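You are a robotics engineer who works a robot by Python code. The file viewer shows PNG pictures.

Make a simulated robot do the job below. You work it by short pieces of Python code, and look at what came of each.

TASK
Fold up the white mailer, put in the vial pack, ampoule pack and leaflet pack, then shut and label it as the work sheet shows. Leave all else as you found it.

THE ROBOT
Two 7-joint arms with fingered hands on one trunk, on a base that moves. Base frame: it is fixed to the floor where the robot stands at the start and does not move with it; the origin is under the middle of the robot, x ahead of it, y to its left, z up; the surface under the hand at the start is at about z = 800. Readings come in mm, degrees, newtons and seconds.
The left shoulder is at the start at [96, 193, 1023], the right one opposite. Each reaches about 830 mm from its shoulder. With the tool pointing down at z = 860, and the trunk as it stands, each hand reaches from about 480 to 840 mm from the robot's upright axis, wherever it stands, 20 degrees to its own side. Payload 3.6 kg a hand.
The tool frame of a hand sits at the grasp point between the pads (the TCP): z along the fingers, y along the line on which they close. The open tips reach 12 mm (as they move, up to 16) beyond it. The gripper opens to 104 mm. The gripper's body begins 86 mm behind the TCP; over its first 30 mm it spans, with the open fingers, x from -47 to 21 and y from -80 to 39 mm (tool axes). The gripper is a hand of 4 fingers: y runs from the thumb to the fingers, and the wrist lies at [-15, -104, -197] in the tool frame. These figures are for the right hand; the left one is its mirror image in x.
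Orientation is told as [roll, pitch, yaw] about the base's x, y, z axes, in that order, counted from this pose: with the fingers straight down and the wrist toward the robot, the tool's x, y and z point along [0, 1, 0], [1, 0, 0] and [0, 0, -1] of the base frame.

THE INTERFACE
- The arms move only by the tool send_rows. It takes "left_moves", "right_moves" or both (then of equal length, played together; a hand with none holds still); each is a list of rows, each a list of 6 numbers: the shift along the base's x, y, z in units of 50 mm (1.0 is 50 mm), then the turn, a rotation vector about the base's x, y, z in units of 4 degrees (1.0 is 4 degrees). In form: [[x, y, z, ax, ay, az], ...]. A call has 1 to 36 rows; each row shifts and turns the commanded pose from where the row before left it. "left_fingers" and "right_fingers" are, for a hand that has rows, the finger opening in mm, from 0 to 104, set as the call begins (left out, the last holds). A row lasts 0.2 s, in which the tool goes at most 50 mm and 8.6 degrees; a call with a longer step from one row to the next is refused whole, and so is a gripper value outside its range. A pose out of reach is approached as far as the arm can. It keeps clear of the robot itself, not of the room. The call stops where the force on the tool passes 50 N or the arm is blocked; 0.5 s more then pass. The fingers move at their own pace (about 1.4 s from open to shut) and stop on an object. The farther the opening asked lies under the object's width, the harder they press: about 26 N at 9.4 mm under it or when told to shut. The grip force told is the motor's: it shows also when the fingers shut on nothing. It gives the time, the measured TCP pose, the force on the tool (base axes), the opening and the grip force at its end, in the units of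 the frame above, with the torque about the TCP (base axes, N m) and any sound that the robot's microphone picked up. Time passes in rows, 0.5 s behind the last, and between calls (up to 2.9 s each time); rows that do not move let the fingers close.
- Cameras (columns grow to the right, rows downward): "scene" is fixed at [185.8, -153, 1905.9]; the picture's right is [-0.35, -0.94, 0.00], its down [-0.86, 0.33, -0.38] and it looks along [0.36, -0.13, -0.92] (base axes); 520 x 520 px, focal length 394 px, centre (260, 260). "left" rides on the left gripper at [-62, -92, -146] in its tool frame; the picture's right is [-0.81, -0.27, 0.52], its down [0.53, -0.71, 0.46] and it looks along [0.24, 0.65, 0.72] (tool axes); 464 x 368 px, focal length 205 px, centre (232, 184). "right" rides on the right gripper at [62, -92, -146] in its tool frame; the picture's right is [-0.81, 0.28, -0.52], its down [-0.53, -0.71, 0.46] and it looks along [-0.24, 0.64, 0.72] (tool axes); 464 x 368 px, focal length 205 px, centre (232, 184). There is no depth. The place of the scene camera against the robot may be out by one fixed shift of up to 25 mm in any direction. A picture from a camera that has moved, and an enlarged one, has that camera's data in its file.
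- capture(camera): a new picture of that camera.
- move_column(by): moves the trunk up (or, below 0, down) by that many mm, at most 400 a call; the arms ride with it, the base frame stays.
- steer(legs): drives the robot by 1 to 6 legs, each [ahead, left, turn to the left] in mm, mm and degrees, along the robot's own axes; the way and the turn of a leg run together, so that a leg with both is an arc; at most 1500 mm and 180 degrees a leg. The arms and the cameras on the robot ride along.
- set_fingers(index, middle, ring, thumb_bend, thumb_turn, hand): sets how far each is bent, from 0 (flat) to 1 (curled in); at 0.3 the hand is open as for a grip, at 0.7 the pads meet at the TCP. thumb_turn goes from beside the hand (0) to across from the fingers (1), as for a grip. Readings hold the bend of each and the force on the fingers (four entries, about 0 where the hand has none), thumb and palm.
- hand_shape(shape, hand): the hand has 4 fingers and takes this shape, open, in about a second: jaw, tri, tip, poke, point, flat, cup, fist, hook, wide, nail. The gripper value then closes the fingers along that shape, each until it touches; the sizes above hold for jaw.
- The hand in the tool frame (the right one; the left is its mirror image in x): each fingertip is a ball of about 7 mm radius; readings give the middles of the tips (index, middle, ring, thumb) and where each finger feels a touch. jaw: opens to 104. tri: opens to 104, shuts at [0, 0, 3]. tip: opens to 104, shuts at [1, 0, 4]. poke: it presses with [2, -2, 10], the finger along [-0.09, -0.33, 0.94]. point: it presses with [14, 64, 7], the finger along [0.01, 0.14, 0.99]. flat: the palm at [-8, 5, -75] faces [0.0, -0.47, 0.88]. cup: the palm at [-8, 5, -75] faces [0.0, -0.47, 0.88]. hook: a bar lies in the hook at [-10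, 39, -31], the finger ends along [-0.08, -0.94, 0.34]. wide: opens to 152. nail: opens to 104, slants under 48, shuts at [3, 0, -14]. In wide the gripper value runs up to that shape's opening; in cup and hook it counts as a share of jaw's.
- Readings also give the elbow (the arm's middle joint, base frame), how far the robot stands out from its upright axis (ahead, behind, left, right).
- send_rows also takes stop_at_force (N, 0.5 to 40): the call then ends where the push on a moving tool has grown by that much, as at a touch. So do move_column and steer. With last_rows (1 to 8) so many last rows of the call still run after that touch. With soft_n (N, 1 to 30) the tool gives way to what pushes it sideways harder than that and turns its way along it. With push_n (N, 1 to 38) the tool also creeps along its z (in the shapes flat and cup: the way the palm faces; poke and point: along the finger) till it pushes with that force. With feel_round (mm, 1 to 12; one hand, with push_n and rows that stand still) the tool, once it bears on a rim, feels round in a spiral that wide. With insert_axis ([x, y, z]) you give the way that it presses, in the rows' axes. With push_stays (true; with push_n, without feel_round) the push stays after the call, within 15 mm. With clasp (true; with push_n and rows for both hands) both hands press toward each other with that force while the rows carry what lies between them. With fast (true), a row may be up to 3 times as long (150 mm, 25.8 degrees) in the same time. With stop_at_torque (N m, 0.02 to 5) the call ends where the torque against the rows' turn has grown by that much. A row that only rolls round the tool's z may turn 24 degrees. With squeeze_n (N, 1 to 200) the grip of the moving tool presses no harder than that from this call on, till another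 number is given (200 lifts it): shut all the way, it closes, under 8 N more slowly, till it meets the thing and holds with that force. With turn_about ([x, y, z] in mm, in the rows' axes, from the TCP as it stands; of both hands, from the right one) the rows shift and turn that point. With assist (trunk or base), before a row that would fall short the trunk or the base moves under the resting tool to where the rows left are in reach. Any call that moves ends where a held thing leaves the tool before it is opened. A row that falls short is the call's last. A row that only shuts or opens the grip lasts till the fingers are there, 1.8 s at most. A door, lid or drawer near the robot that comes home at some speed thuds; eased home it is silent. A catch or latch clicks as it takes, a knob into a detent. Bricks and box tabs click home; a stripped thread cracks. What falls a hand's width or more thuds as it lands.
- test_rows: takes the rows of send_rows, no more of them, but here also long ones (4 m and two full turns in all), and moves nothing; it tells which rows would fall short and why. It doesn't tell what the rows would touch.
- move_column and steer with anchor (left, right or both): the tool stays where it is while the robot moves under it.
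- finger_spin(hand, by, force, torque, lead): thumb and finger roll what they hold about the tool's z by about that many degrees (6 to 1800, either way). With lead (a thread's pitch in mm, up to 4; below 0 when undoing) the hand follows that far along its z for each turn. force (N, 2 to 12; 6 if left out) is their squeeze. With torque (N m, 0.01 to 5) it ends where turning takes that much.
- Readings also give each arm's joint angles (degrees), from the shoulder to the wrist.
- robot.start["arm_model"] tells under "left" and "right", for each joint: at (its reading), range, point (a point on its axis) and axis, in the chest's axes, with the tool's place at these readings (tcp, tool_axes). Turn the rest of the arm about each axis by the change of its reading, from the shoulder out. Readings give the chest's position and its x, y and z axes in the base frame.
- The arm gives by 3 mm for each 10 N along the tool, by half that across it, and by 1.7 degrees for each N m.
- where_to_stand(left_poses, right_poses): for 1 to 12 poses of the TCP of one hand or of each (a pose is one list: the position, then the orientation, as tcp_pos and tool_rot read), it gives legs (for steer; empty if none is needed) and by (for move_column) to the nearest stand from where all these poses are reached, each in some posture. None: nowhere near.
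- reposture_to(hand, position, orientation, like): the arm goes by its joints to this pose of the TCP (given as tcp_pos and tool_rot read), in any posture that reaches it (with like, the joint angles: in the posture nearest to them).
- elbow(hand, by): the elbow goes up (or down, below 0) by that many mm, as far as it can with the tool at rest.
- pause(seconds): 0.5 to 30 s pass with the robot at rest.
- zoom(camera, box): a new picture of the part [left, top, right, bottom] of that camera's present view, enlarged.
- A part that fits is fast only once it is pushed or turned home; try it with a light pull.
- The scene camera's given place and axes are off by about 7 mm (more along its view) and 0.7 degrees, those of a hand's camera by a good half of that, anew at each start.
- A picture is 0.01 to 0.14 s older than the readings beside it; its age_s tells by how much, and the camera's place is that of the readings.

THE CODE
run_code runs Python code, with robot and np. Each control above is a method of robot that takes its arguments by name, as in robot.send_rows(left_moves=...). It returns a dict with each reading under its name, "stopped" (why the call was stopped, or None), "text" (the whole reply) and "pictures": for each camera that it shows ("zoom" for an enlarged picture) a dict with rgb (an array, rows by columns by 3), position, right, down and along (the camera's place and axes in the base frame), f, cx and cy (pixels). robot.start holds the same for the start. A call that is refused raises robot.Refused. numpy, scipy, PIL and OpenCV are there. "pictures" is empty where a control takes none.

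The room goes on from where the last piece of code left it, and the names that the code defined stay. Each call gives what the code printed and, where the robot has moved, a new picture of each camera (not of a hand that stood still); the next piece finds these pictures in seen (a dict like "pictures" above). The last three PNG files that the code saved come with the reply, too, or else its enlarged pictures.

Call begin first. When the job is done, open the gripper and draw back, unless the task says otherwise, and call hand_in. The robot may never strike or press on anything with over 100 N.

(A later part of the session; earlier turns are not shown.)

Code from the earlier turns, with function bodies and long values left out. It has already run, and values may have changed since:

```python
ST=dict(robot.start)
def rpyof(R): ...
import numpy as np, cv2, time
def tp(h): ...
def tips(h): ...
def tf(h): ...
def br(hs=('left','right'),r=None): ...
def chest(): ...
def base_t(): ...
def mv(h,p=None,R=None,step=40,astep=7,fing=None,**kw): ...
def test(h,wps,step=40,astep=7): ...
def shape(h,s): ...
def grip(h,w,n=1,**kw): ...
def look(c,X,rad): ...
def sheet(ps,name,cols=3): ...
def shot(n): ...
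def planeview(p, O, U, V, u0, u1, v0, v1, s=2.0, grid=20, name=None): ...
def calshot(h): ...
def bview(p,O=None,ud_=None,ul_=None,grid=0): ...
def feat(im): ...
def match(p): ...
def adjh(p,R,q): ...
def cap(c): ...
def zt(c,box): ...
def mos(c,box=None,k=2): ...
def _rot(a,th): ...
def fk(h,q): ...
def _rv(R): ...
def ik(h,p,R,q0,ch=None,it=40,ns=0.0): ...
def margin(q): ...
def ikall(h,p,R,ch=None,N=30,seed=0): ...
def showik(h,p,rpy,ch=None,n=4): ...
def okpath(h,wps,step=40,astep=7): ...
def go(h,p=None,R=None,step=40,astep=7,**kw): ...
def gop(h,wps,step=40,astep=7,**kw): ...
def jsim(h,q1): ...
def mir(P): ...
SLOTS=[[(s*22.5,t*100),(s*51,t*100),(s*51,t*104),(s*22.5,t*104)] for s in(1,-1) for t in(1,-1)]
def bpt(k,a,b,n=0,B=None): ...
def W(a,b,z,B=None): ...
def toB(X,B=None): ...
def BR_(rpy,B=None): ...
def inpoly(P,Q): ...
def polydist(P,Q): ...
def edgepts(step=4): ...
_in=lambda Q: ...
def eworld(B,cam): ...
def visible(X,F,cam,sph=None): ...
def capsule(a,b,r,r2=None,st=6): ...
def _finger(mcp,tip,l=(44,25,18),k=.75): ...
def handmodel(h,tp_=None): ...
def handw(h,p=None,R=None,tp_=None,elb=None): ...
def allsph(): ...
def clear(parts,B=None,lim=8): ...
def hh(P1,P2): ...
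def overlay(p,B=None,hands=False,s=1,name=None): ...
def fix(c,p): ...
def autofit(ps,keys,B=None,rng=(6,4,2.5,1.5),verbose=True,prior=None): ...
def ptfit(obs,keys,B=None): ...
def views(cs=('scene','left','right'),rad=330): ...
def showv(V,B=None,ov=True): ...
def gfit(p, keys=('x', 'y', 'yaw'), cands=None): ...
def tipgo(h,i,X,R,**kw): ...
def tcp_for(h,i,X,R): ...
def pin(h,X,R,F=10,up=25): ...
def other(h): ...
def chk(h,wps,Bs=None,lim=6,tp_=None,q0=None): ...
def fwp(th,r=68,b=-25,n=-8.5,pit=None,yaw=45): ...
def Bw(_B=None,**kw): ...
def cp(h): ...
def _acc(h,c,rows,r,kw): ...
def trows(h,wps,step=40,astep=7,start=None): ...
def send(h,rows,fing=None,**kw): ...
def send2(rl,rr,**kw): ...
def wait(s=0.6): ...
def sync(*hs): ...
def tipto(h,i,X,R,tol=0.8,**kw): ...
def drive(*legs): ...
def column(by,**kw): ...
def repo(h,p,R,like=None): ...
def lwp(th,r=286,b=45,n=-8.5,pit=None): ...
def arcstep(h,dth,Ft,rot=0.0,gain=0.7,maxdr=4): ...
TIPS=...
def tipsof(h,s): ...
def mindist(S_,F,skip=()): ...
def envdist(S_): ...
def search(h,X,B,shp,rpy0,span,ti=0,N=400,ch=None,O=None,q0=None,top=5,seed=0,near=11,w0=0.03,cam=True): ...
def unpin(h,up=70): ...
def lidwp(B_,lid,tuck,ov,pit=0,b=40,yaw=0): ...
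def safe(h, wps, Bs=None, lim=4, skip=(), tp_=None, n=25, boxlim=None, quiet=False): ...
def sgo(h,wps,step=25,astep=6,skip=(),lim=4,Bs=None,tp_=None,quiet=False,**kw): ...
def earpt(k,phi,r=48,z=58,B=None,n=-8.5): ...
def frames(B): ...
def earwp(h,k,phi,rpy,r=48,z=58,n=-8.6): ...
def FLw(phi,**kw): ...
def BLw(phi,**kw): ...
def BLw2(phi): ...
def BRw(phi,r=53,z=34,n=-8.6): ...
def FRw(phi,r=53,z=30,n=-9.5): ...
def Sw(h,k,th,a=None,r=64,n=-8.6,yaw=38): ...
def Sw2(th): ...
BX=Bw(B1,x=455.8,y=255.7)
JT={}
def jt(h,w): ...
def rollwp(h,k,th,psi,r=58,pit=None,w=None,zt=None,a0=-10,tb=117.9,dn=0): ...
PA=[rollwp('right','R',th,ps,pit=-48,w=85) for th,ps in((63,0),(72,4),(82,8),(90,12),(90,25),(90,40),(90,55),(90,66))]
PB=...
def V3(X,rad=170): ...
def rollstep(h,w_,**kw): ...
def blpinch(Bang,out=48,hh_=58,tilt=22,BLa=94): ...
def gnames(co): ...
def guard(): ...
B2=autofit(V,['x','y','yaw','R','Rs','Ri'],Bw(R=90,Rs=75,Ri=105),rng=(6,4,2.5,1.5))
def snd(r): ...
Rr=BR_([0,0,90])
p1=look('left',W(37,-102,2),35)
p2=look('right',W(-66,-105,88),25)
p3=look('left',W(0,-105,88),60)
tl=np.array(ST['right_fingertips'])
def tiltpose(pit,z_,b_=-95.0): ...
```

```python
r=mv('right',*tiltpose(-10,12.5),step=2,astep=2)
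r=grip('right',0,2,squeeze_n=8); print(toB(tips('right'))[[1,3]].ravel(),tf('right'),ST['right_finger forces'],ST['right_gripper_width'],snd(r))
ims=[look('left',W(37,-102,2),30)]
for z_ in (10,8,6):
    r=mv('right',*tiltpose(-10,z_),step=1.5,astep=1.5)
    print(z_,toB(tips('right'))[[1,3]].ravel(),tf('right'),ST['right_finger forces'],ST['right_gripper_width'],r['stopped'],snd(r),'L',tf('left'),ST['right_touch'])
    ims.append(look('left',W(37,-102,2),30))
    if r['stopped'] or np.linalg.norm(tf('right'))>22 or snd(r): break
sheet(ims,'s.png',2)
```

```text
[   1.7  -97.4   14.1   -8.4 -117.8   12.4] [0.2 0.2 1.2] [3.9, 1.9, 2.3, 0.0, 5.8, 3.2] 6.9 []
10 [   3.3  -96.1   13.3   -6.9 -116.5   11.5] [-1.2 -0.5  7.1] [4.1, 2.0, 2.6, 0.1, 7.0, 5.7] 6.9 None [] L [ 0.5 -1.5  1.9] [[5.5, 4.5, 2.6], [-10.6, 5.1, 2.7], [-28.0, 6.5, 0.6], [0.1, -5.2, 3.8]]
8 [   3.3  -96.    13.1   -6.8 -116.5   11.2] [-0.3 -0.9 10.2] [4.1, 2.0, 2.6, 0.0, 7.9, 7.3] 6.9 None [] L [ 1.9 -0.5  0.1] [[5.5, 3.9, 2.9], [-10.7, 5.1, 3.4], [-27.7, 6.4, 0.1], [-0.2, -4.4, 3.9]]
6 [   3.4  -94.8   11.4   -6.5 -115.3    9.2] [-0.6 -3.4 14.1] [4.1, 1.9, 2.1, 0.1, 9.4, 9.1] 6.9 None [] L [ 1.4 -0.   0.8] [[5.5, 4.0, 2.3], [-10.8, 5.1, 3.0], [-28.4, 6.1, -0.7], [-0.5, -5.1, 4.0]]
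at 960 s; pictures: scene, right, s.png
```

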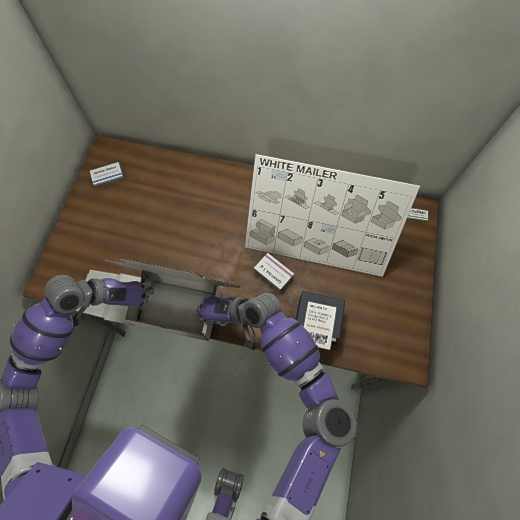

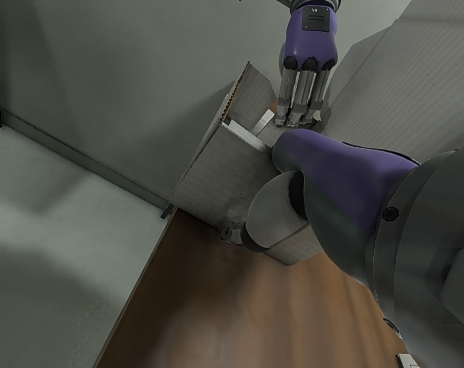

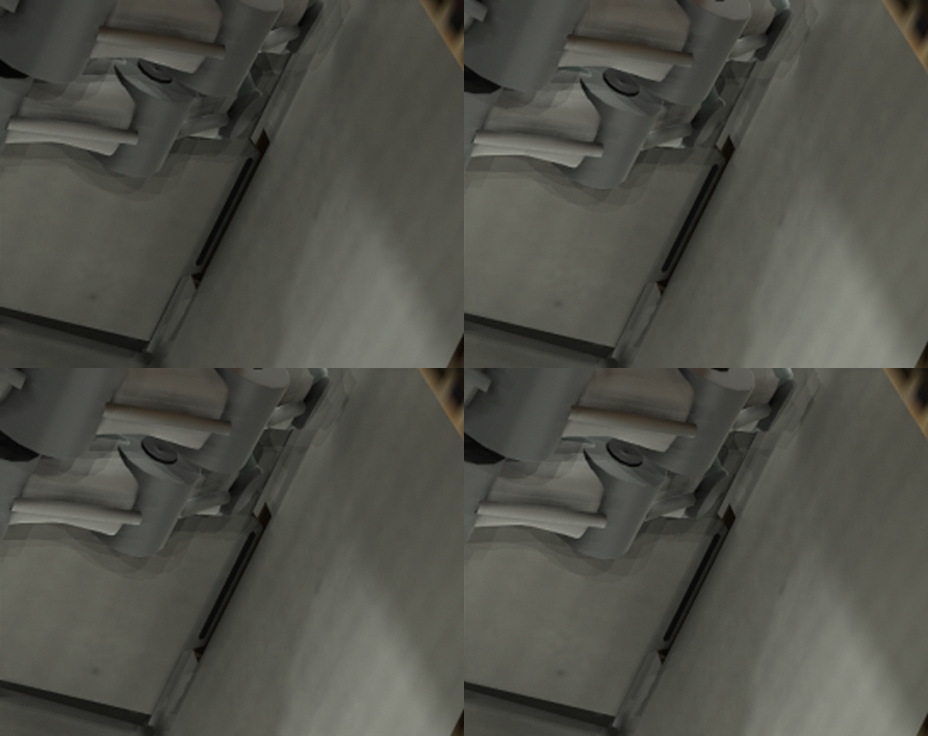

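```python
ims=[look('left',W(37,-102,2),22),look('left',W(-66,-103,88),22)]
for z_ in (3.5,1.5,-0.5):
    p_,R_=tiltpose(-10,z_,-96.5)
    r=mv('right',p_,R_,step=1.5,astep=1.5)
    print(z_,toB(tips('right'))[[1,3]].ravel(),tf('right'),ST['right_finger forces'],ST['right_gripper_width'],r['stopped'],snd(r),'L',tf('left'),ST['right_touch'])
    if r['stopped'] or np.linalg.norm(tf('right'))>30 or snd(r): break
ims+=[look('left',W(37,-102,2),22),look('left',W(-66,-103,88),22)]
sheet(ims,'s.png',2)
```

```text
3.5 [   3.4  -95.    11.1   -7.1 -116.1   10.4] [-0.1 -0.3 16.4] [4.9, 2.3, 2.0, 0.1, 8.6, 10.4] 7.0 None [] L [ 1.8 -0.7  0.7] [[6.0, 4.1, 2.8], [-11.3, 5.1, 2.9], [-28.1, 5.6, -0.6], [0.4, -5.4, 3.5]]
1.5 [   3.4  -94.9   10.9   -7.1 -116.    10.2] [-0.4 -2.4 18.9] [4.4, 2.2, 1.7, 0.1, 9.5, 11.9] 7.0 None [] L [ 2.1 -0.9 -0.1] [[5.9, 4.5, 3.3], [-10.9, 4.9, 2.1], [-27.9, 6.1, -0.6], [0.3, -4.6, 3.4]]
-0.5 [   1.6  -96.6   11.4   -7.9 -116.1   10.8] [ 0.1 -0.4 20.6] [4.7, 2.4, 1.9, 0.1, 9.2, 12.7] 7.1 None [] L [ 0.7 -0.   0.1] [[6.2, 4.0, 3.1], [-11.2, 5.2, 2.7], [-28.2, 5.9, -0.6], [-0.3, -4.6, 2.5]]
at 962 s; pictures: scene, s.png
```

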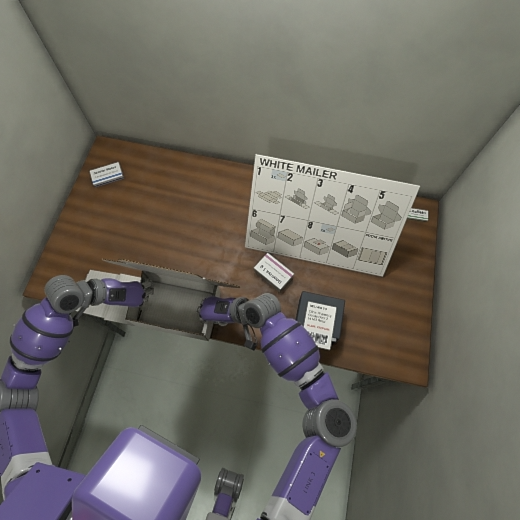

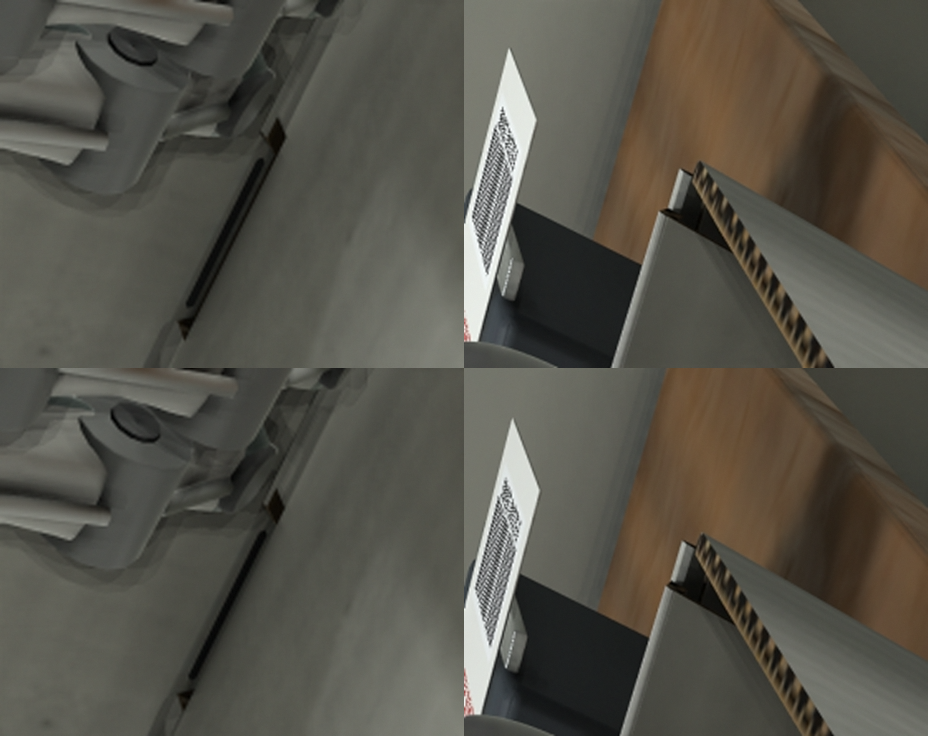

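```python
ims=[]
for z_ in (-3,-5.5,-8):
    p_,R_=tiltpose(-10,z_,-96.5)
    r=mv('right',p_,R_,step=1.5,astep=1.5)
    print(z_,toB(tips('right'))[[1,3]].ravel(),tf('right'),ST['right_finger forces'],ST['right_gripper_width'],r['stopped'],snd(r),'L',tf('left'),ST['right_touch'])
    ims+=[look('left',W(37,-102,2),22),look('left',W(-66,-103,88),22)]
    if r['stopped'] or np.linalg.norm(tf('right'))>32 or snd(r): break
sheet(ims,'s.png',2)
```

```text
-3 [   1.8  -96.5   10.9   -7.7 -116.    10.3] [-1.8 -1.8 23.4] [4.6, 2.4, 1.8, 0.1, 10.2, 14.2] 7.1 None [] L [ 0.1 -0.5  0. ] [[6.3, 4.0, 3.3], [-10.5, 5.4, 2.9], [-28.3, 5.7, -1.3], [0.1, -4.6, 3.0]]
-5.5 [   3.   -97.6   10.2   -6.5 -117.1    9.6] [-2.4 -1.7 28. ] [4.8, 2.5, 1.8, 0.0, 10.5, 17.8] 7.1 None [] L [0.3 0.2 0.1] [[6.1, 4.1, 3.3], [-11.4, 5.6, 3.6], [-28.1, 6.8, -1.7], [0.1, -4.7, 3.3]]
-8 [   3.   -97.6   10.2   -6.5 -117.1    9.5] [-2.8 -2.5 29.8] [4.5, 2.3, 1.9, 0.1, 10.8, 20.5] 7.1 None [] L [ 1.   0.3 -0.7] [[5.0, 3.9, 3.3], [-11.1, 5.6, 2.9], [-28.6, 6.0, -0.4], [-0.4, -5.3, 3.7]]
at 964 s; pictures: scene, s.png
```

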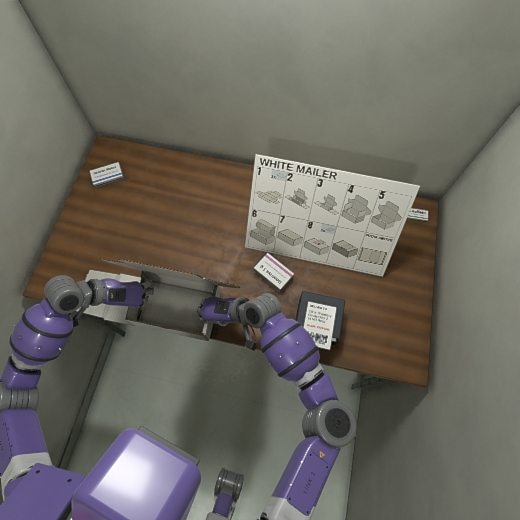

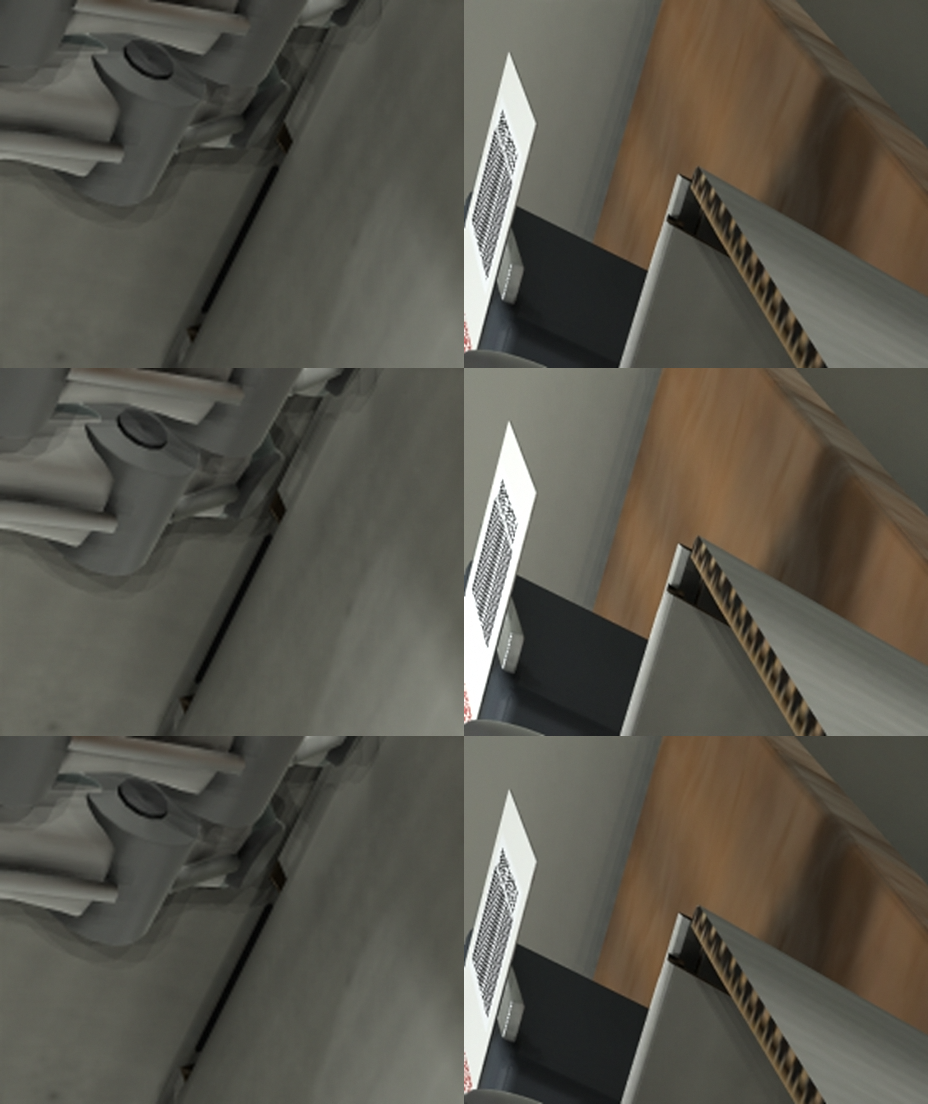

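```python
r=grip('right',0,2,squeeze_n=3); 
print(toB(tips('right'))[[1,3]].ravel(),tf('right'),ST['right_finger forces'],ST['right_gripper_width'],r['stopped'],snd(r),'L',tf('left'),ST['right_touch'])
ims=[look('left',W(37,-102,2),22),look('left',W(-66,-103,88),22)]
r=mv('right',*tiltpose(-10,-12,-96.5),step=1.5)
print(toB(tips('right'))[[1,3]].ravel(),tf('right'),ST['right_finger forces'],ST['right_gripper_width'],r['stopped'],snd(r),'L',tf('left'),ST['right_touch'])
ims+=[look('left',W(37,-102,2),22),look('left',W(-66,-103,88),22)]
sheet(ims,'s.png',2); print(r.keys())
```

```text
[   3.1  -97.3    9.9   -7.5 -117.9    7.4] [-2.6 -2.2 29.3] [2.3, 0.9, 0.8, 0.0, 6.0, 24.2] 7.1 None [] L [ 0.8 -0.2 -0.5] [[7.2, 3.5, 2.6], [-11.0, 4.2, 3.2], [-27.5, 6.0, -0.8], [-0.6, -5.8, 4.9]]
[   3.6  -96.5   10.1   -6.5 -118.5    7.9] [-2.5 -2.7 36.3] [1.5, 0.8, 0.7, 0.0, 9.7, 28.8] 8.5 None [] L [ 1.3 -1.3  0.7] [[5.7, 4.2, 1.9], [-10.9, 3.7, 2.4], [-27.4, 5.9, -0.9], [2.1, -10.0, 7.9]]
dict_keys(['stopped', 'text', 'clock', 'left_tcp_pos', 'left_tool_rot', 'left_contact_force', 'left_torque', 'left_gripper_width', 'left_grip_force', 'left_shape', 'left_bend', 'left_finger forces', 'left_fingertips', 'left_touch', 'left_joint angles', 'left_elbow', 'right_tcp_pos', 'right_tool_rot', 'right_contact_force', 'right_torque', 'right_gripper_width', 'right_grip_force', 'right_shape', 'right_bend', 'right_finger forces', 'right_fingertips', 'right_touch', 'right_joint angles', 'right_elbow', "right joints allow a turn about the tool's z of", 'trunk travel left (down, up)', 'robot x, y, heading', 'stands out', 'chest position', 'chest axes', 'stops so far', 'pictures'])
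at 966 s; pictures: scene, s.png
```

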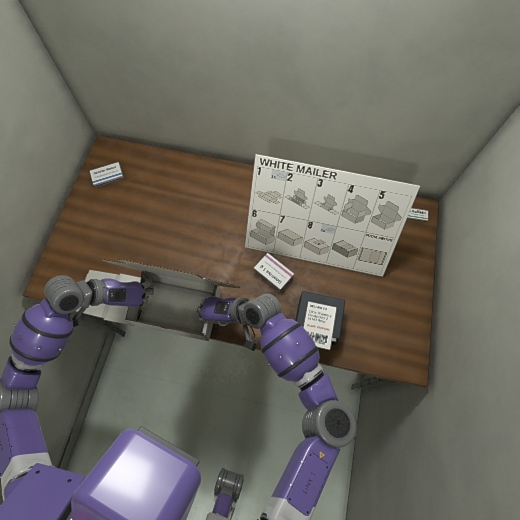

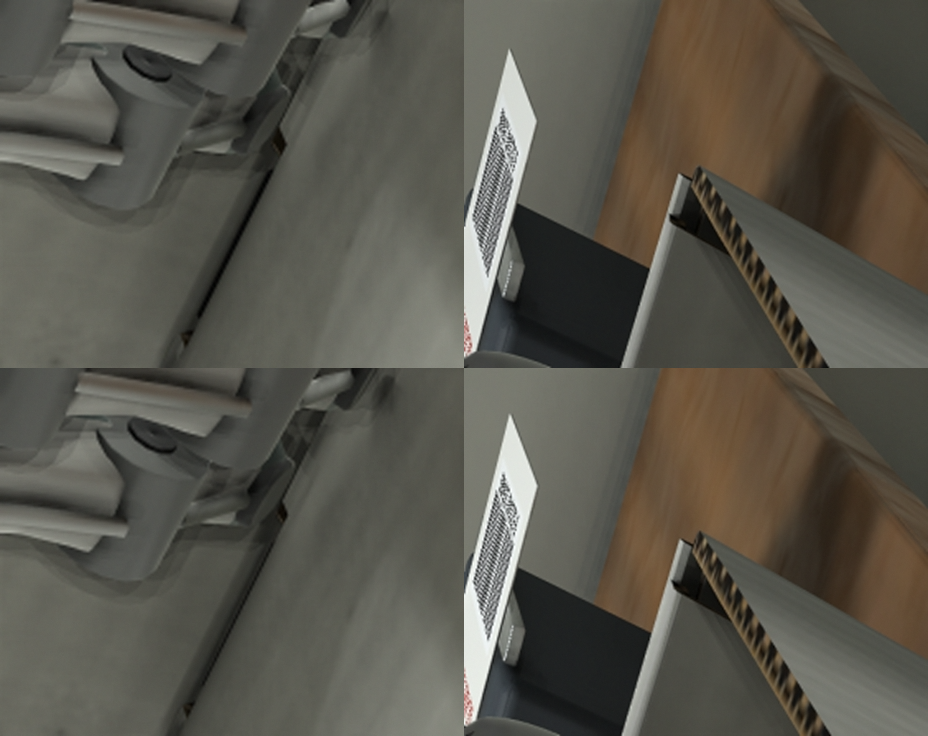

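```python
r=grip('right',22,2); print(tf('right'),ST['right_finger forces'],ST['right_gripper_width'],snd(r))
ims=[look('left',W(37,-102,2),22),look('left',W(-66,-103,88),22)]
r=mv('right',*tiltpose(-10,18,-96.5),step=4)
print(toB(tips('right'))[[1,3]].ravel(),tf('right'),ST['right_finger forces'],ST['right_gripper_width'],r['stopped'],snd(r),'L',tf('left'),ST['right_touch'])
ims+=[look('left',W(37,-102,2),22),look('left',W(-66,-103,88),22)]
sheet(ims,'s.png',2)
```

```text
[ 0.2 -0.7  1.4] [0.0, 0.1, 0.1, 0.0, 0.1, 1.9] 22.1 []
[   2.4  -89.5   19.    -9.6 -128.    13.6] [ 0.1 -0.4  0.9] [0.0, 0.0, 0.0, 0.1, 0.0, 0.1] 22.1 None [] L [-0.6 -0.2  0.6] [[5.7, 4.2, 1.9], [-10.9, 3.7, 2.4], [-27.4, 5.9, -0.9], [2.1, -10.0, 7.9]]
at 970 s; pictures: scene, right, s.png
```

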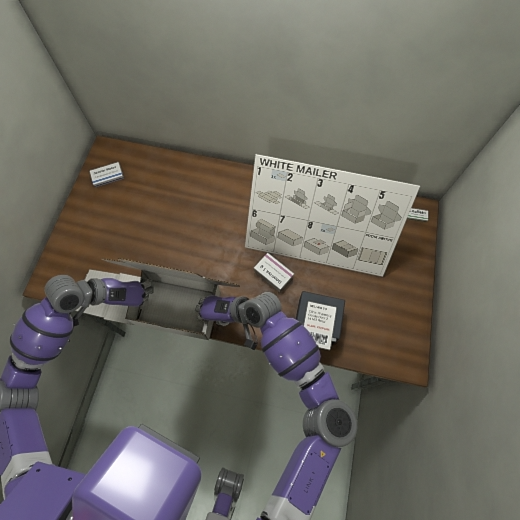

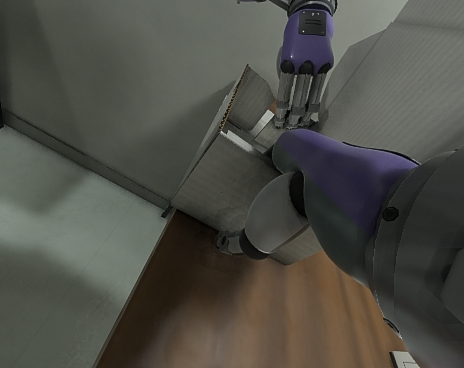

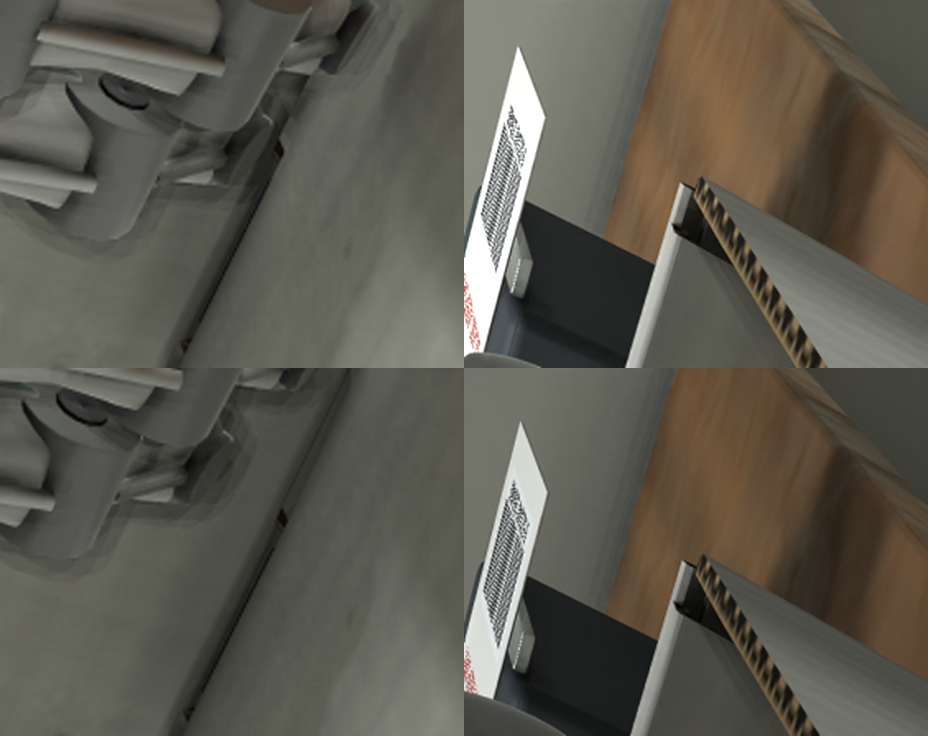

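```python
sync('right')
grip('right',34,1)
r=gop('right',[(W(-12,-106,40),BR_([0,-3,90])),(W(-20,-107,112),BR_([0,-3,90]))],step=15); br('right')
V=V3(W(0,0,50),200)
B2=autofit(V,['x','y','yaw','B','lid','F','R','Rs','Ri'],Bw(R=90,Rs=88,Ri=92),rng=(6,4,2.5,1.5))
sheet([look('left',W(30,-102,20),60),look('right',W(0,-105,80),80),look('scene',W(0,-100,50),95)],'s.png',3)
```

```text
t=973.6 stopped=None
  !right joints allow a turn about the tool's z of: [200.0, -60.0]
  !stops so far: 1, the hardest at 51 N
 r p=[440.1 154.2 915.7] rpy=[-0.2 -2.5 89.5] F=[-0.4  0.3  1. ] w=32.3 g=0.0 elb=[ 268. -171. 1041.] ff=[0.1, 0.0, 0.0, 0.1, 0.0, 0.0] q=[121  24 -73  80 106 -71 -36]
fit {'x': 461.1, 'y': 264.7, 'yaw': 1.8, 'B': 90.9, 'lid': 11.8, 'F': 89.2, 'R': 91.7, 'Rs': 137.7, 'Ri': 45.0} n 905 med 0.42
at 974 s; pictures: scene, right, s.png
```

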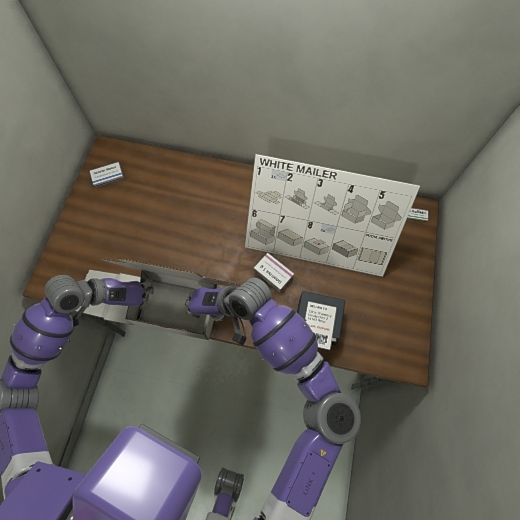

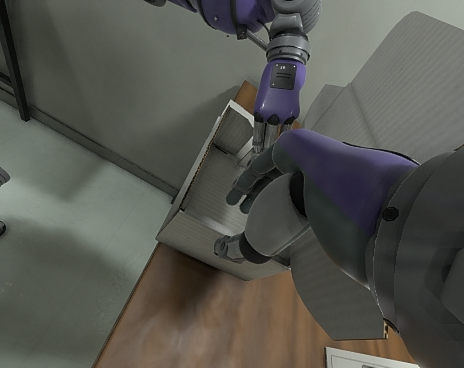

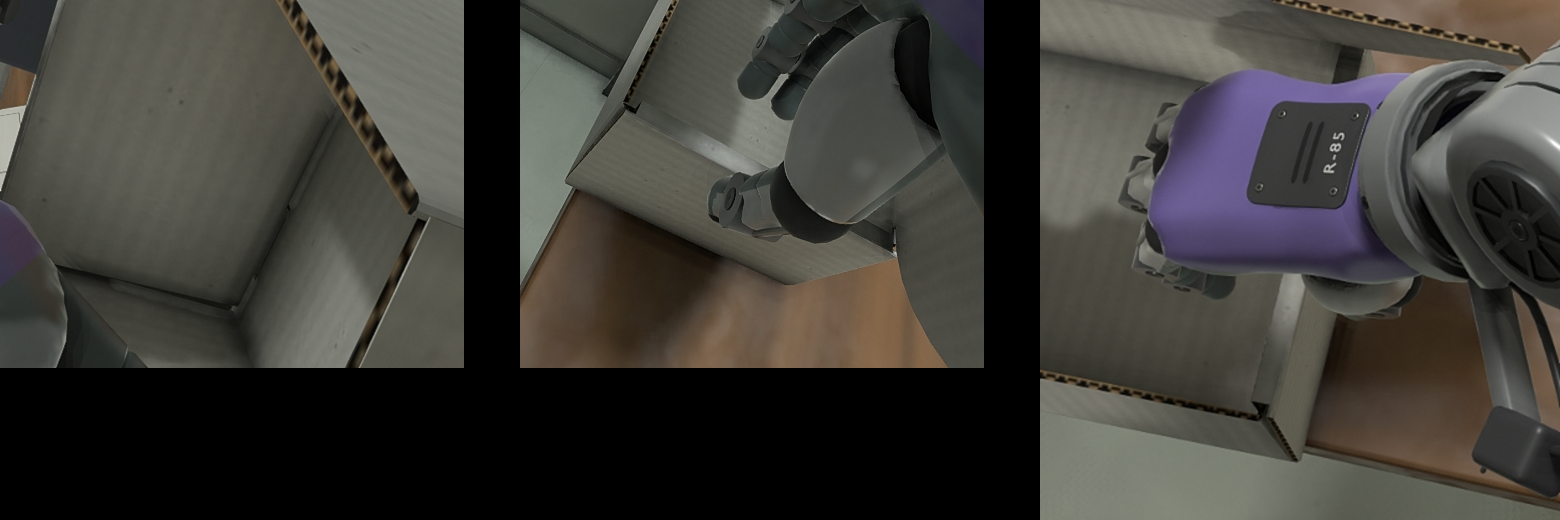

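```python
BX.update(x=461.1,y=264.7,yaw=1.8,B=90.5,lid=11.8,F=89.5,R=90.5,Rs=90,Ri=90)
r=grip('left',36,2,squeeze_n=200); print(snd(r)); sync('left')
p_,R_=tp('left')
r=go('left',p_-R_[:,2]*62,R_,step=15); br('left'); print(snd(r))
V=V3(W(0,0,50),200)
B2=autofit(V,['x','y','yaw','B','lid','F','R','BL','FL','L'],Bw(B=86),rng=(8,6,4,2.5,1.5))
showv(V,B2)
sheet([look('left',W(30,-102,10),40),look('left',W(-35,-102,10),40),look('right',W(0,-105,80),80)],'s.png',3)
```

```text
[]
t=977.5 stopped=None
  !left joints allow a turn about the tool's z of: [150.0, -200.0]
  !stops so far: 1, the hardest at 51 N
 l p=[447.7 357.1 912.3] rpy=[ 31.2  -2.1 -88.2] F=[ 0.6  0.4 -0.1] w=36.9 g=0.0 elb=[124. 562. 936.] ff=[0.0, 0.0, 0.0, 0.1, 0.1, 0.1] q=[ 79  54 -20 105  89 -78 -66]
[]
fit {'x': 462.1, 'y': 264.0, 'yaw': 1.9, 'B': 91.5, 'lid': 11.0, 'F': 88.7, 'R': 91.1, 'BL': 93.9, 'FL': 82.3, 'L': 0.3} n 883 med 0.49
at 978 s; pictures: scene, left, v1.png, v2.png, s.png
```

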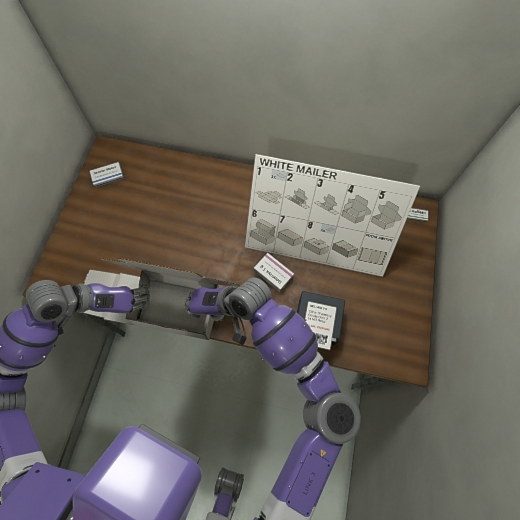

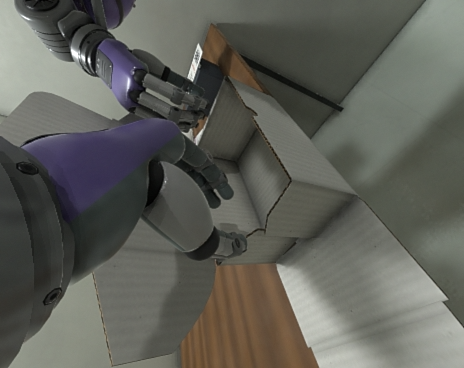

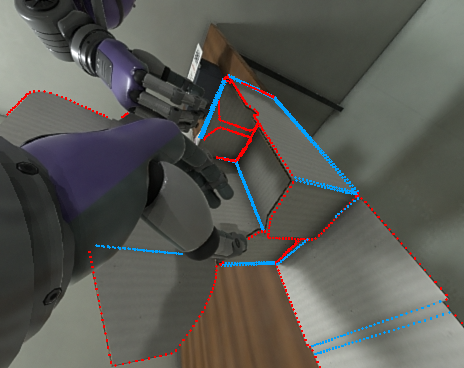

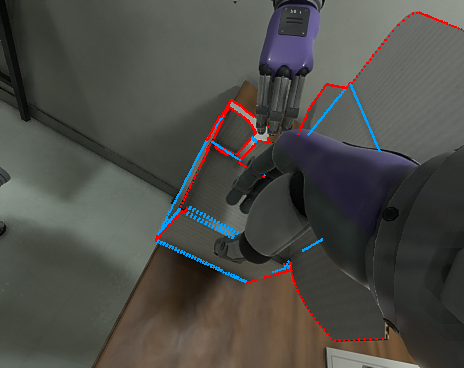

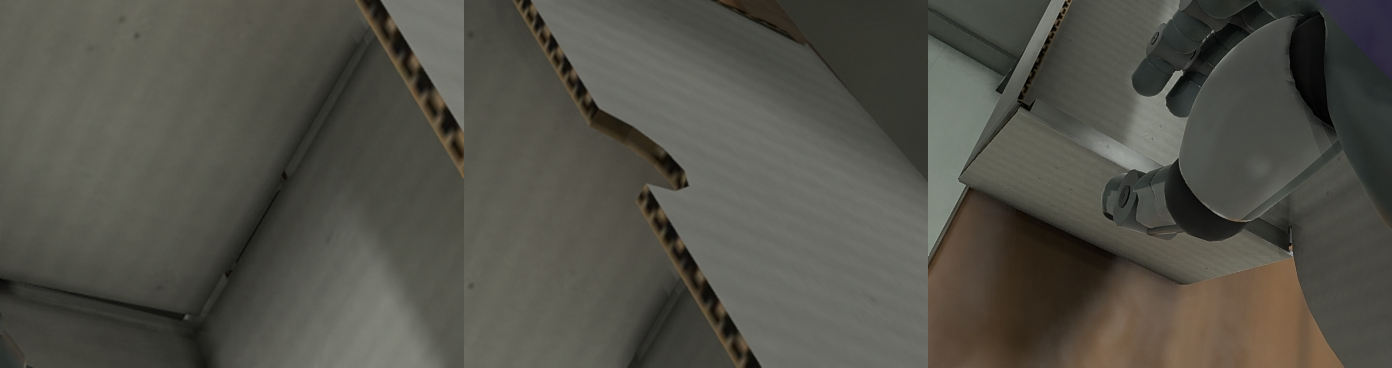

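```python
BX.update({k:B2[k] for k in ['x','y','yaw','lid','BL','FL']}); BX.update(B=91,F=89.2)
Bsw=[Bw(L=90,Ls=p_*0.5,Li=p_*0.5) for p_ in (90,110)]
for yaw_,a_,b_,pit in ((79,-13,-25,0),(60,-5,-35,0),(45,0,-40,0),(30,5,-45,0),(45,-5,-40,5),(20,5,-50,0)):
    R_=BR_([0,pit,yaw_]); p_=W(a_,b_,13)
    print(yaw_,end=' '); chk('right',[(p_,R_)]*2,Bsw,lim=15,tp_=jt('right',30))
print(base_t())
```

```text
79 0 err0 [114  11 -82  72  93 -59 -25] elb [ 279. -102. 1004.] {'index-base': 0.5, 'index-Li': 2.6, 'index-table': 3.8, 'middle-base': 0.8, 'middle-Li': 3.2, 'middle-table': 4.1, 'ring-base': 4.4, 'ring-Li': 7.8, 'ring-table': 7.7, 'thumb-base': 1.7, 'thumb-table': 5.0, 'palm-Li': 4.7, 'wrist-WR': 12.6, 'fore-WR': 12.6} (40, 'index', 'index')
1 err0 [114  11 -81  72  93 -59 -25] elb [ 279. -102. 1003.] {'index-base': 0.5, 'index-Li': -2.2, 'index-table': 3.8, 'middle-base': 0.8, 'middle-Li': 2.6, 'middle-table': 4.1, 'ring-base': 4.4, 'ring-Li': 2.5, 'ring-table': 7.7, 'thumb-base': 1.7, 'thumb-table': 5.0, 'wrist-WR': 12.6, 'fore-WR': 12.6} (40, 'index', 'index')
60 0 err0 [117  15 -87  81  80 -53   5] elb [ 278. -121. 1017.] {'index-base': 0.5, 'index-Li': 12.0, 'index-table': 3.8, 'middle-base': 0.8, 'middle-table': 4.1, 'ring-base': 4.4, 'ring-table': 7.7, 'thumb-base': 1.7, 'thumb-table': 5.0} (53, 'index', 'index')
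1 err0 [117  15 -87  81  79 -53   5] elb [ 278. -121. 1015.] {'index-base': 0.5, 'index-Li': 9.2, 'index-table': 3.8, 'middle-base': 0.8, 'middle-table': 4.1, 'ring-base': 4.4, 'ring-table': 7.7, 'thumb-base': 1.7, 'thumb-table': 5.0} (53, 'index', 'index')
45 0 err0 [120  15 -91  85  68 -54  29] elb [ 279. -124. 1027.] {'index-base': 0.5, 'index-table': 3.8, 'middle-base': 0.8, 'middle-table': 4.1, 'ring-base': 4.4, 'ring-B': 7.8, 'ring-lid': 13.6, 'ring-table': 7.7, 'thumb-base': 1.7, 'thumb-table': 5.0, 'palm-lid': 14.3} (64, 'index', 'index')
1 err0 [119  15 -90  85  67 -55  29] elb [ 279. -124. 1025.] {'index-base': 0.5, 'index-table': 3.8, 'middle-base': 0.8, 'middle-table': 4.1, 'ring-base': 4.4, 'ring-B': 7.8, 'ring-lid': 13.6, 'ring-table': 7.7, 'thumb-base': 1.7, 'thumb-table': 5.0, 'palm-lid': 14.3} (64, 'index', 'index')
30 0 err0 [121  14 -93  88  58 -60  51] elb [ 281. -117. 1033.] {'index-base': 0.5, 'index-table': 3.8, 'middle-base': 0.8, 'middle-B': 13.4, 'middle-table': 4.1, 'ring-base': 4.4, 'ring-B': 2.0, 'ring-lid': 10.5, 'ring-table': 7.7, 'thumb-base': 1.7, 'thumb-table': 5.0, 'palm-B': 14.2, 'palm-lid': 11.5} (76, 'palm', 'middle')
1 err0 [121  14 -92  88  58 -61  50] elb [ 281. -117. 1031.] {'index-base': 0.5, 'index-table': 3.8, 'middle-base': 0.8, 'middle-B': 13.4, 'middle-table': 4.1, 'ring-base': 4.4, 'ring-B': 2.0, 'ring-lid': 10.5, 'ring-table': 7.7, 'thumb-base': 1.7, 'thumb-table': 5.0, 'palm-B': 14.2, 'palm-lid': 11.5} (76, 'palm', 'middle')
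45 0 err0 [121  12 -91  82  73 -58  27] elb [ 282. -109. 1034.] {'index-base': -1.3, 'index-table': 2.0, 'middle-base': -1.1, 'middle-table': 2.2, 'ring-base': 2.4, 'ring-B': 10.7, 'ring-lid': 14.4, 'ring-table': 5.7, 'thumb-base': 3.7, 'thumb-table': 7.0, 'palm-lid': 14.8} (62, 'index', 'index')
1 err0 [121  12 -90  82  72 -59  27] elb [ 282. -109. 1033.] {'index-base': -1.3, 'index-Li': 13.9, 'index-table': 2.0, 'middle-base': -1.1, 'middle-table': 2.2, 'ring-base': 2.4, 'ring-B': 10.7, 'ring-lid': 14.4, 'ring-table': 5.7, 'thumb-base': 3.7, 'thumb-table': 7.0, 'palm-lid': 14.8} (62, 'index', 'index')
20 0 err0 [121  13 -93  89  54 -66  62] elb [ 282. -111. 1032.] {'index-base': 0.5, 'index-B': 14.9, 'index-table': 3.8, 'middle-base': 0.8, 'middle-B': 12.0, 'middle-table': 4.1, 'ring-base': 4.4, 'ring-B': 3.5, 'ring-lid': 13.1, 'ring-table': 7.7, 'thumb-base': 1.7, 'thumb-table': 5.0, 'palm-lid': 14.3} (75, 'cam', 'index')
1 err0 [120  13 -92  89  53 -67  62] elb [ 281. -111. 1030.] {'index-base': 0.5, 'index-B': 14.9, 'index-table': 3.8, 'middle-base': 0.8, 'middle-B': 12.0, 'middle-table': 4.1, 'ring-base': 4.4, 'ring-B': 3.5, 'ring-lid': 13.1, 'ring-table': 7.7, 'thumb-base': 1.7, 'thumb-table': 5.0, 'palm-lid': 14.3} (75, 'cam', 'index')
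(array([-118.3,  123.6]), 0.10000000000000142)
at 978 s; pictures: none, as the robot has not moved
```

```python
Rp=BR_([0,0,45])
grip('right',30,1)
wps=[(W(-22,-75,125),BR_([0,0,70])),(W(-12,-42,112),Rp),(W(-10,-40,45),Rp)]
ok=sgo('right',wps,lim=3)
print(ok if not isinstance(ok,dict) else 'moved')
br('right')
```

```text
right near: {'ring-box': (5, 1), 'palm-box': (5, 1)} q_end [121  16 -87  89  68 -59  30]
moved
t=980.7 stopped=None
  !right joints allow a turn about the tool's z of: [110.0, -80.0]
  !stops so far: 1, the hardest at 51 N
 r p=[455.5 221.7 848.1] rpy=[-0.   0.5 47. ] F=[ 0.1 -1.  -0.2] w=30.0 g=0.0 elb=[ 278. -127. 1049.] ff=[0.0, 0.1, 0.0, 0.1, 0.0, 0.1] q=[123  16 -90  88  71 -57  30]
at 981 s; pictures: scene, right
```

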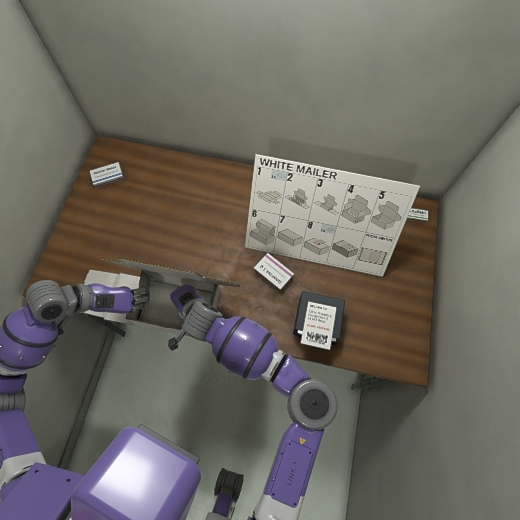

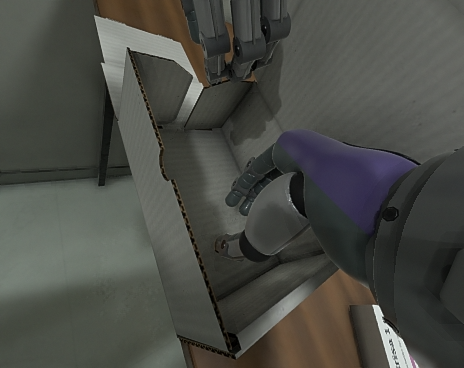

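```python
pin('right',W(-10,-40,0),BR_([0,2,45]),F=20,up=20)
Rl=BR_([8,0,-88])
def flw(ang,out=47):
    B=Bw(FL=ang); X=bpt('FL',-69.5-58,105.5+out,-8.4,B)
    return (tcp_for('left',3,X,Rl),Rl) if np.shape(tcp_for('left',3,X,Rl))==(3,) else tcp_for('left',3,X,Rl),B
L_=[flw(a_) for a_ in (72,90,105,122)]
print([toB(w[0][0]) for w in L_])
wps=[(L_[0][0][0]+[0,0,52],Rl)]+[w[0] for w in L_]
chk('left',wps,[BX,BX]+[w[1] for w in L_[1:]],lim=8)
```

```text
t=985.8 stopped=None
  !right joints allow a turn about the tool's z of: [90.0, -70.0]
  !stops so far: 1, the hardest at 51 N
 r p=[454.4 224.7 815.5] rpy=[ 0.1  1.  46.9] F=[ 1.5 -0.9 21.5] w=30.2 g=0.0 elb=[ 282. -124. 1032.] ff=[8.3, 8.5, 0.0, 0.1, 3.8, 0.1] q=[119  15 -91  86  68 -55  30]
[[  0.8 -20.5  10. ]
 [ 13.1 -31.1   9.5]
 [ 27.3 -42.7  13.3]
 [-25.  -55.   10.6]]
Traceback (most recent call last):
  File "code130", line 6, in <module>
    L_=[flw(a_) for a_ in (72,90,105,122)]
        ~~~^^^^
  File "code130", line 5, in flw
    return (tcp_for('left',3,X,Rl),Rl) if np.shape(tcp_for('left',3,X,Rl))==(3,) else tcp_for('left',3,X,Rl),B
                                          ~~~~~~~~^^^^^^^^^^^^^^^^^^^^^^^^
ValueError: setting an array element with a sequence. The requested array has an inhomogeneous shape after 2 dimensions. The detected shape was (2, 3) + inhomogeneous part.
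at 986 s; pictures: scene, right
```

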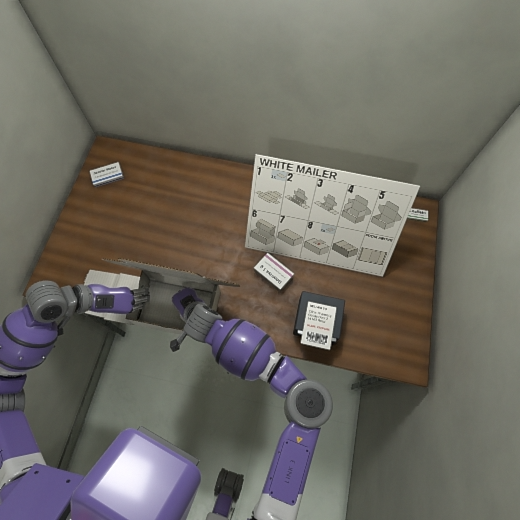

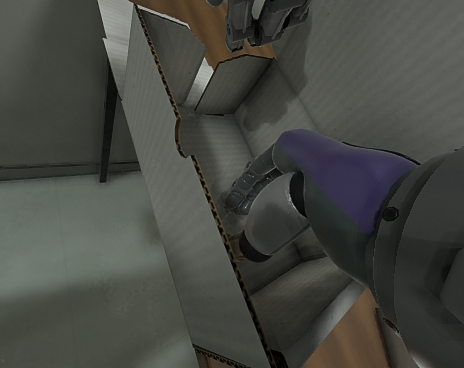

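```python
def flw(ang,out=47):
    B=Bw(FL=ang); X=bpt('FL',-69.5-58,105.5+out,-8.4,B)
    return tcp_for('left',3,X,Rl),B
L_=[flw(a_) for a_ in (72,90,105,122)]
print([toB(w[0][0]) for w in L_])
wps=[(L_[0][0][0]+[0,0,52],Rl)]+[w[0] for w in L_]
chk('left',wps,[BX,BX]+[w[1] for w in L_[1:]],lim=8)
```

```text
[array([-28.1, 102.2,  61.6]), array([-23.1,  88.1,  61.7]), array([-22.5,  75.6,  61.7]), array([-25.7,  61.9,  61.6])]
0 err0 [ 94  49 -32  89  96 -96 -56] elb [168. 541. 972.] {} (71, 'ring', 'index')
1 err0 [ 88  51 -34  90  95 -89 -60] elb [153. 546. 954.] {'thumb-FL': 7.7} (53, 'ring', 'index')
2 err0 [ 90  49 -36  90  94 -88 -59] elb [161. 541. 955.] {'thumb-FL': -0.5} (39, 'ring', 'index')
3 err0 [ 91  49 -38  90  94 -87 -57] elb [165. 538. 956.] {'thumb-FL': -0.5} (27, 'ring', 'index')
4 err0 [ 91  48 -39  92  94 -86 -55] elb [167. 536. 956.] {'thumb-FL': -0.5} (14, 'ring', 'index')
at 986 s; pictures: none, as the robot has not moved
```

```python
r=sgo('left',wps[:2],lim=3)
r=gop('left',wps[2:],step=6); br('left')
r=gop('left',[wps[2],(L_[0][0][0],Rl),wps[0]],step=10)
V=V3(W(0,60,50),170)
B2=autofit(V,['x','y','yaw','B','lid','F','BL','FL','L'],Bw(FL=92),rng=(8,6,4,2.5,1.5))
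showv(V,B2)
```

```text
left near: {'thumb-box': (8, 1)} q_end [ 89  51 -35  90  96 -89 -60]
t=990.5 stopped=None
  !left joints allow a turn about the tool's z of: [130.0, -120.0]
  !stops so far: 1, the hardest at 51 N
 l p=[434.4 324.1 863.2] rpy=[  8.1   0.3 -86.2] F=[0.6 1.5 0.1] w=36.4 g=0.1 elb=[172. 521. 938.] ff=[0.1, 0.0, 0.1, 0.1, 0.9, 0.1] q=[ 87  44 -31  92  89 -91 -55]
fit {'x': 462.0, 'y': 262.9, 'yaw': 1.7, 'B': 89.4, 'lid': 14.0, 'F': 89.1, 'BL': 92.3, 'FL': 92.3, 'L': 0.3} n 702 med 0.35
at 993 s; pictures: scene, left, v0.png, v1.png, v2.png
```

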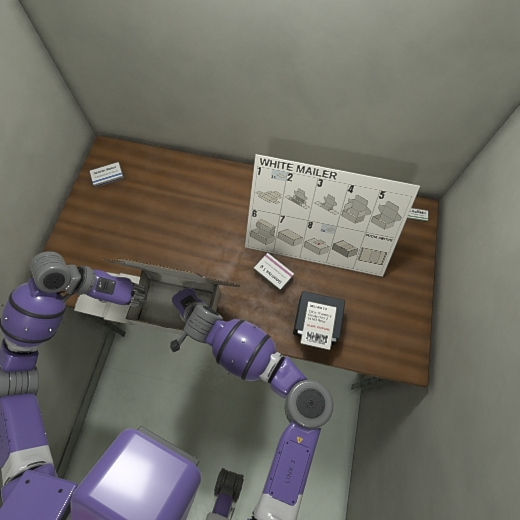

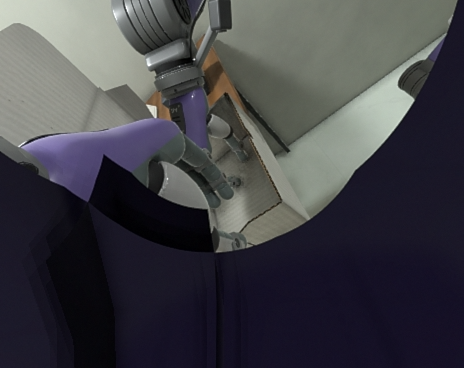

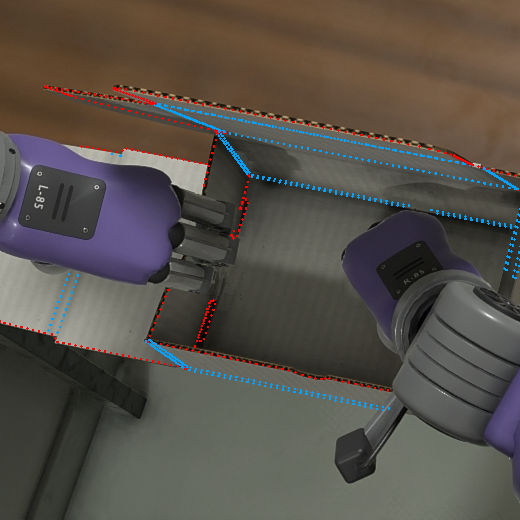

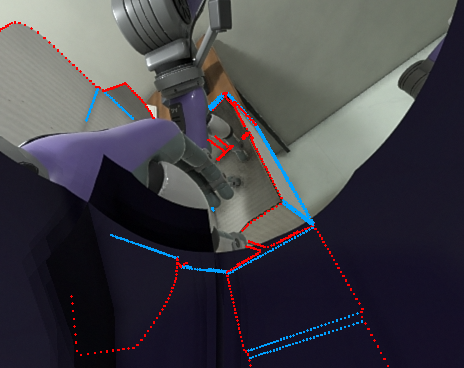

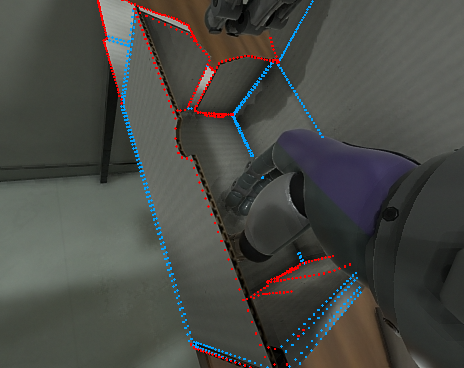

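```python
BX.update({k:B2[k] for k in ['x','y','yaw','BL','FL']}); BX.update(B=90,F=89.2,lid=13)
_b=dict(BX); BX.update(x=455.8,y=255.7,yaw=-1.675)
for nm,P_ in(('PA',PA),('PB',PB)):
    for w_ in P_: print(nm,toB(w_[0][0]),rpyof(w_[0][1]),{k:round(w_[1][k]) for k in('R','Rs','Ri')},round(w_[2]),round(w_[3]))
BX.update(_b)
print(JT.keys(), TIPS.keys())
```

```text
PA [  -9.9 -222.1   99. ] [  0.  -48.   88.3] {'R': 63, 'Rs': 0, 'Ri': 0} 85 -48
PA [  -9.9 -196.4  111.3] [  0.  -48.   88.3] {'R': 72, 'Rs': 3, 'Ri': 1} 85 -48
PA [  -9.9 -166.1  118.8] [  0.  -48.   88.3] {'R': 82, 'Rs': 6, 'Ri': 2} 85 -48
PA [  -9.9 -140.3  120.1] [  0.  -48.   88.3] {'R': 90, 'Rs': 10, 'Ri': 2} 85 -48
PA [  -9.9 -126.1  117.6] [  0.  -48.   88.3] {'R': 90, 'Rs': 20, 'Ri': 5} 85 -48
PA [  -9.9 -110.9  110.8] [  0.  -48.   88.3] {'R': 90, 'Rs': 32, 'Ri': 8} 85 -48
PA [ -9.9 -97.9 100.3] [  0.  -48.   88.3] {'R': 90, 'Rs': 44, 'Ri': 11} 85 -48
PA [ -9.9 -90.3  90.7] [  0.  -48.   88.3] {'R': 90, 'Rs': 53, 'Ri': 13} 85 -48
PB [-10.1 -86.   87.3] [  0.  -41.7  88.3] {'R': 90, 'Rs': 61, 'Ri': 15} 78 -42
PB [-10.3 -83.3  82.7] [  0.  -32.1  88.3] {'R': 90, 'Rs': 70, 'Ri': 18} 72 -32
PB [-10.4 -82.8  76.2] [  0.  -24.1  88.3] {'R': 90, 'Rs': 80, 'Ri': 20} 66 -24
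PB [-10.5 -83.7  68.8] [  0.  -17.4  88.3] {'R': 90, 'Rs': 90, 'Ri': 22} 59 -17
PB [-10.5 -85.7  61.9] [  0.  -12.4  88.3] {'R': 90, 'Rs': 90, 'Ri': 34} 53 -12
PB [-10.1 -87.9  55.5] [ 0.  -9.  88.3] {'R': 90, 'Rs': 90, 'Ri': 46} 45 -9
PB [ -9.7 -91.7  49.6] [ 0.  -6.6 88.3] {'R': 90, 'Rs': 90, 'Ri': 58} 37 -7
PB [ -9.2 -96.2  44.9] [ 0.  -4.5 88.3] {'R': 90, 'Rs': 90, 'Ri': 68} 29 -4
PB [  -9.4 -100.6   41.8] [-0.  -2.2 88.3] {'R': 90, 'Rs': 90, 'Ri': 78} 20 -2
PB [  -9.9 -104.2   39.7] [ 0.   1.3 88.3] {'R': 90, 'Rs': 90, 'Ri': 90} 9 1
dict_keys([100, 85, 70, 55, 40, 25, 12, 0]) dict_keys(['point', 'jaw', 'poke', 'flat'])
at 993 s; pictures: none, as the robot has not moved
```

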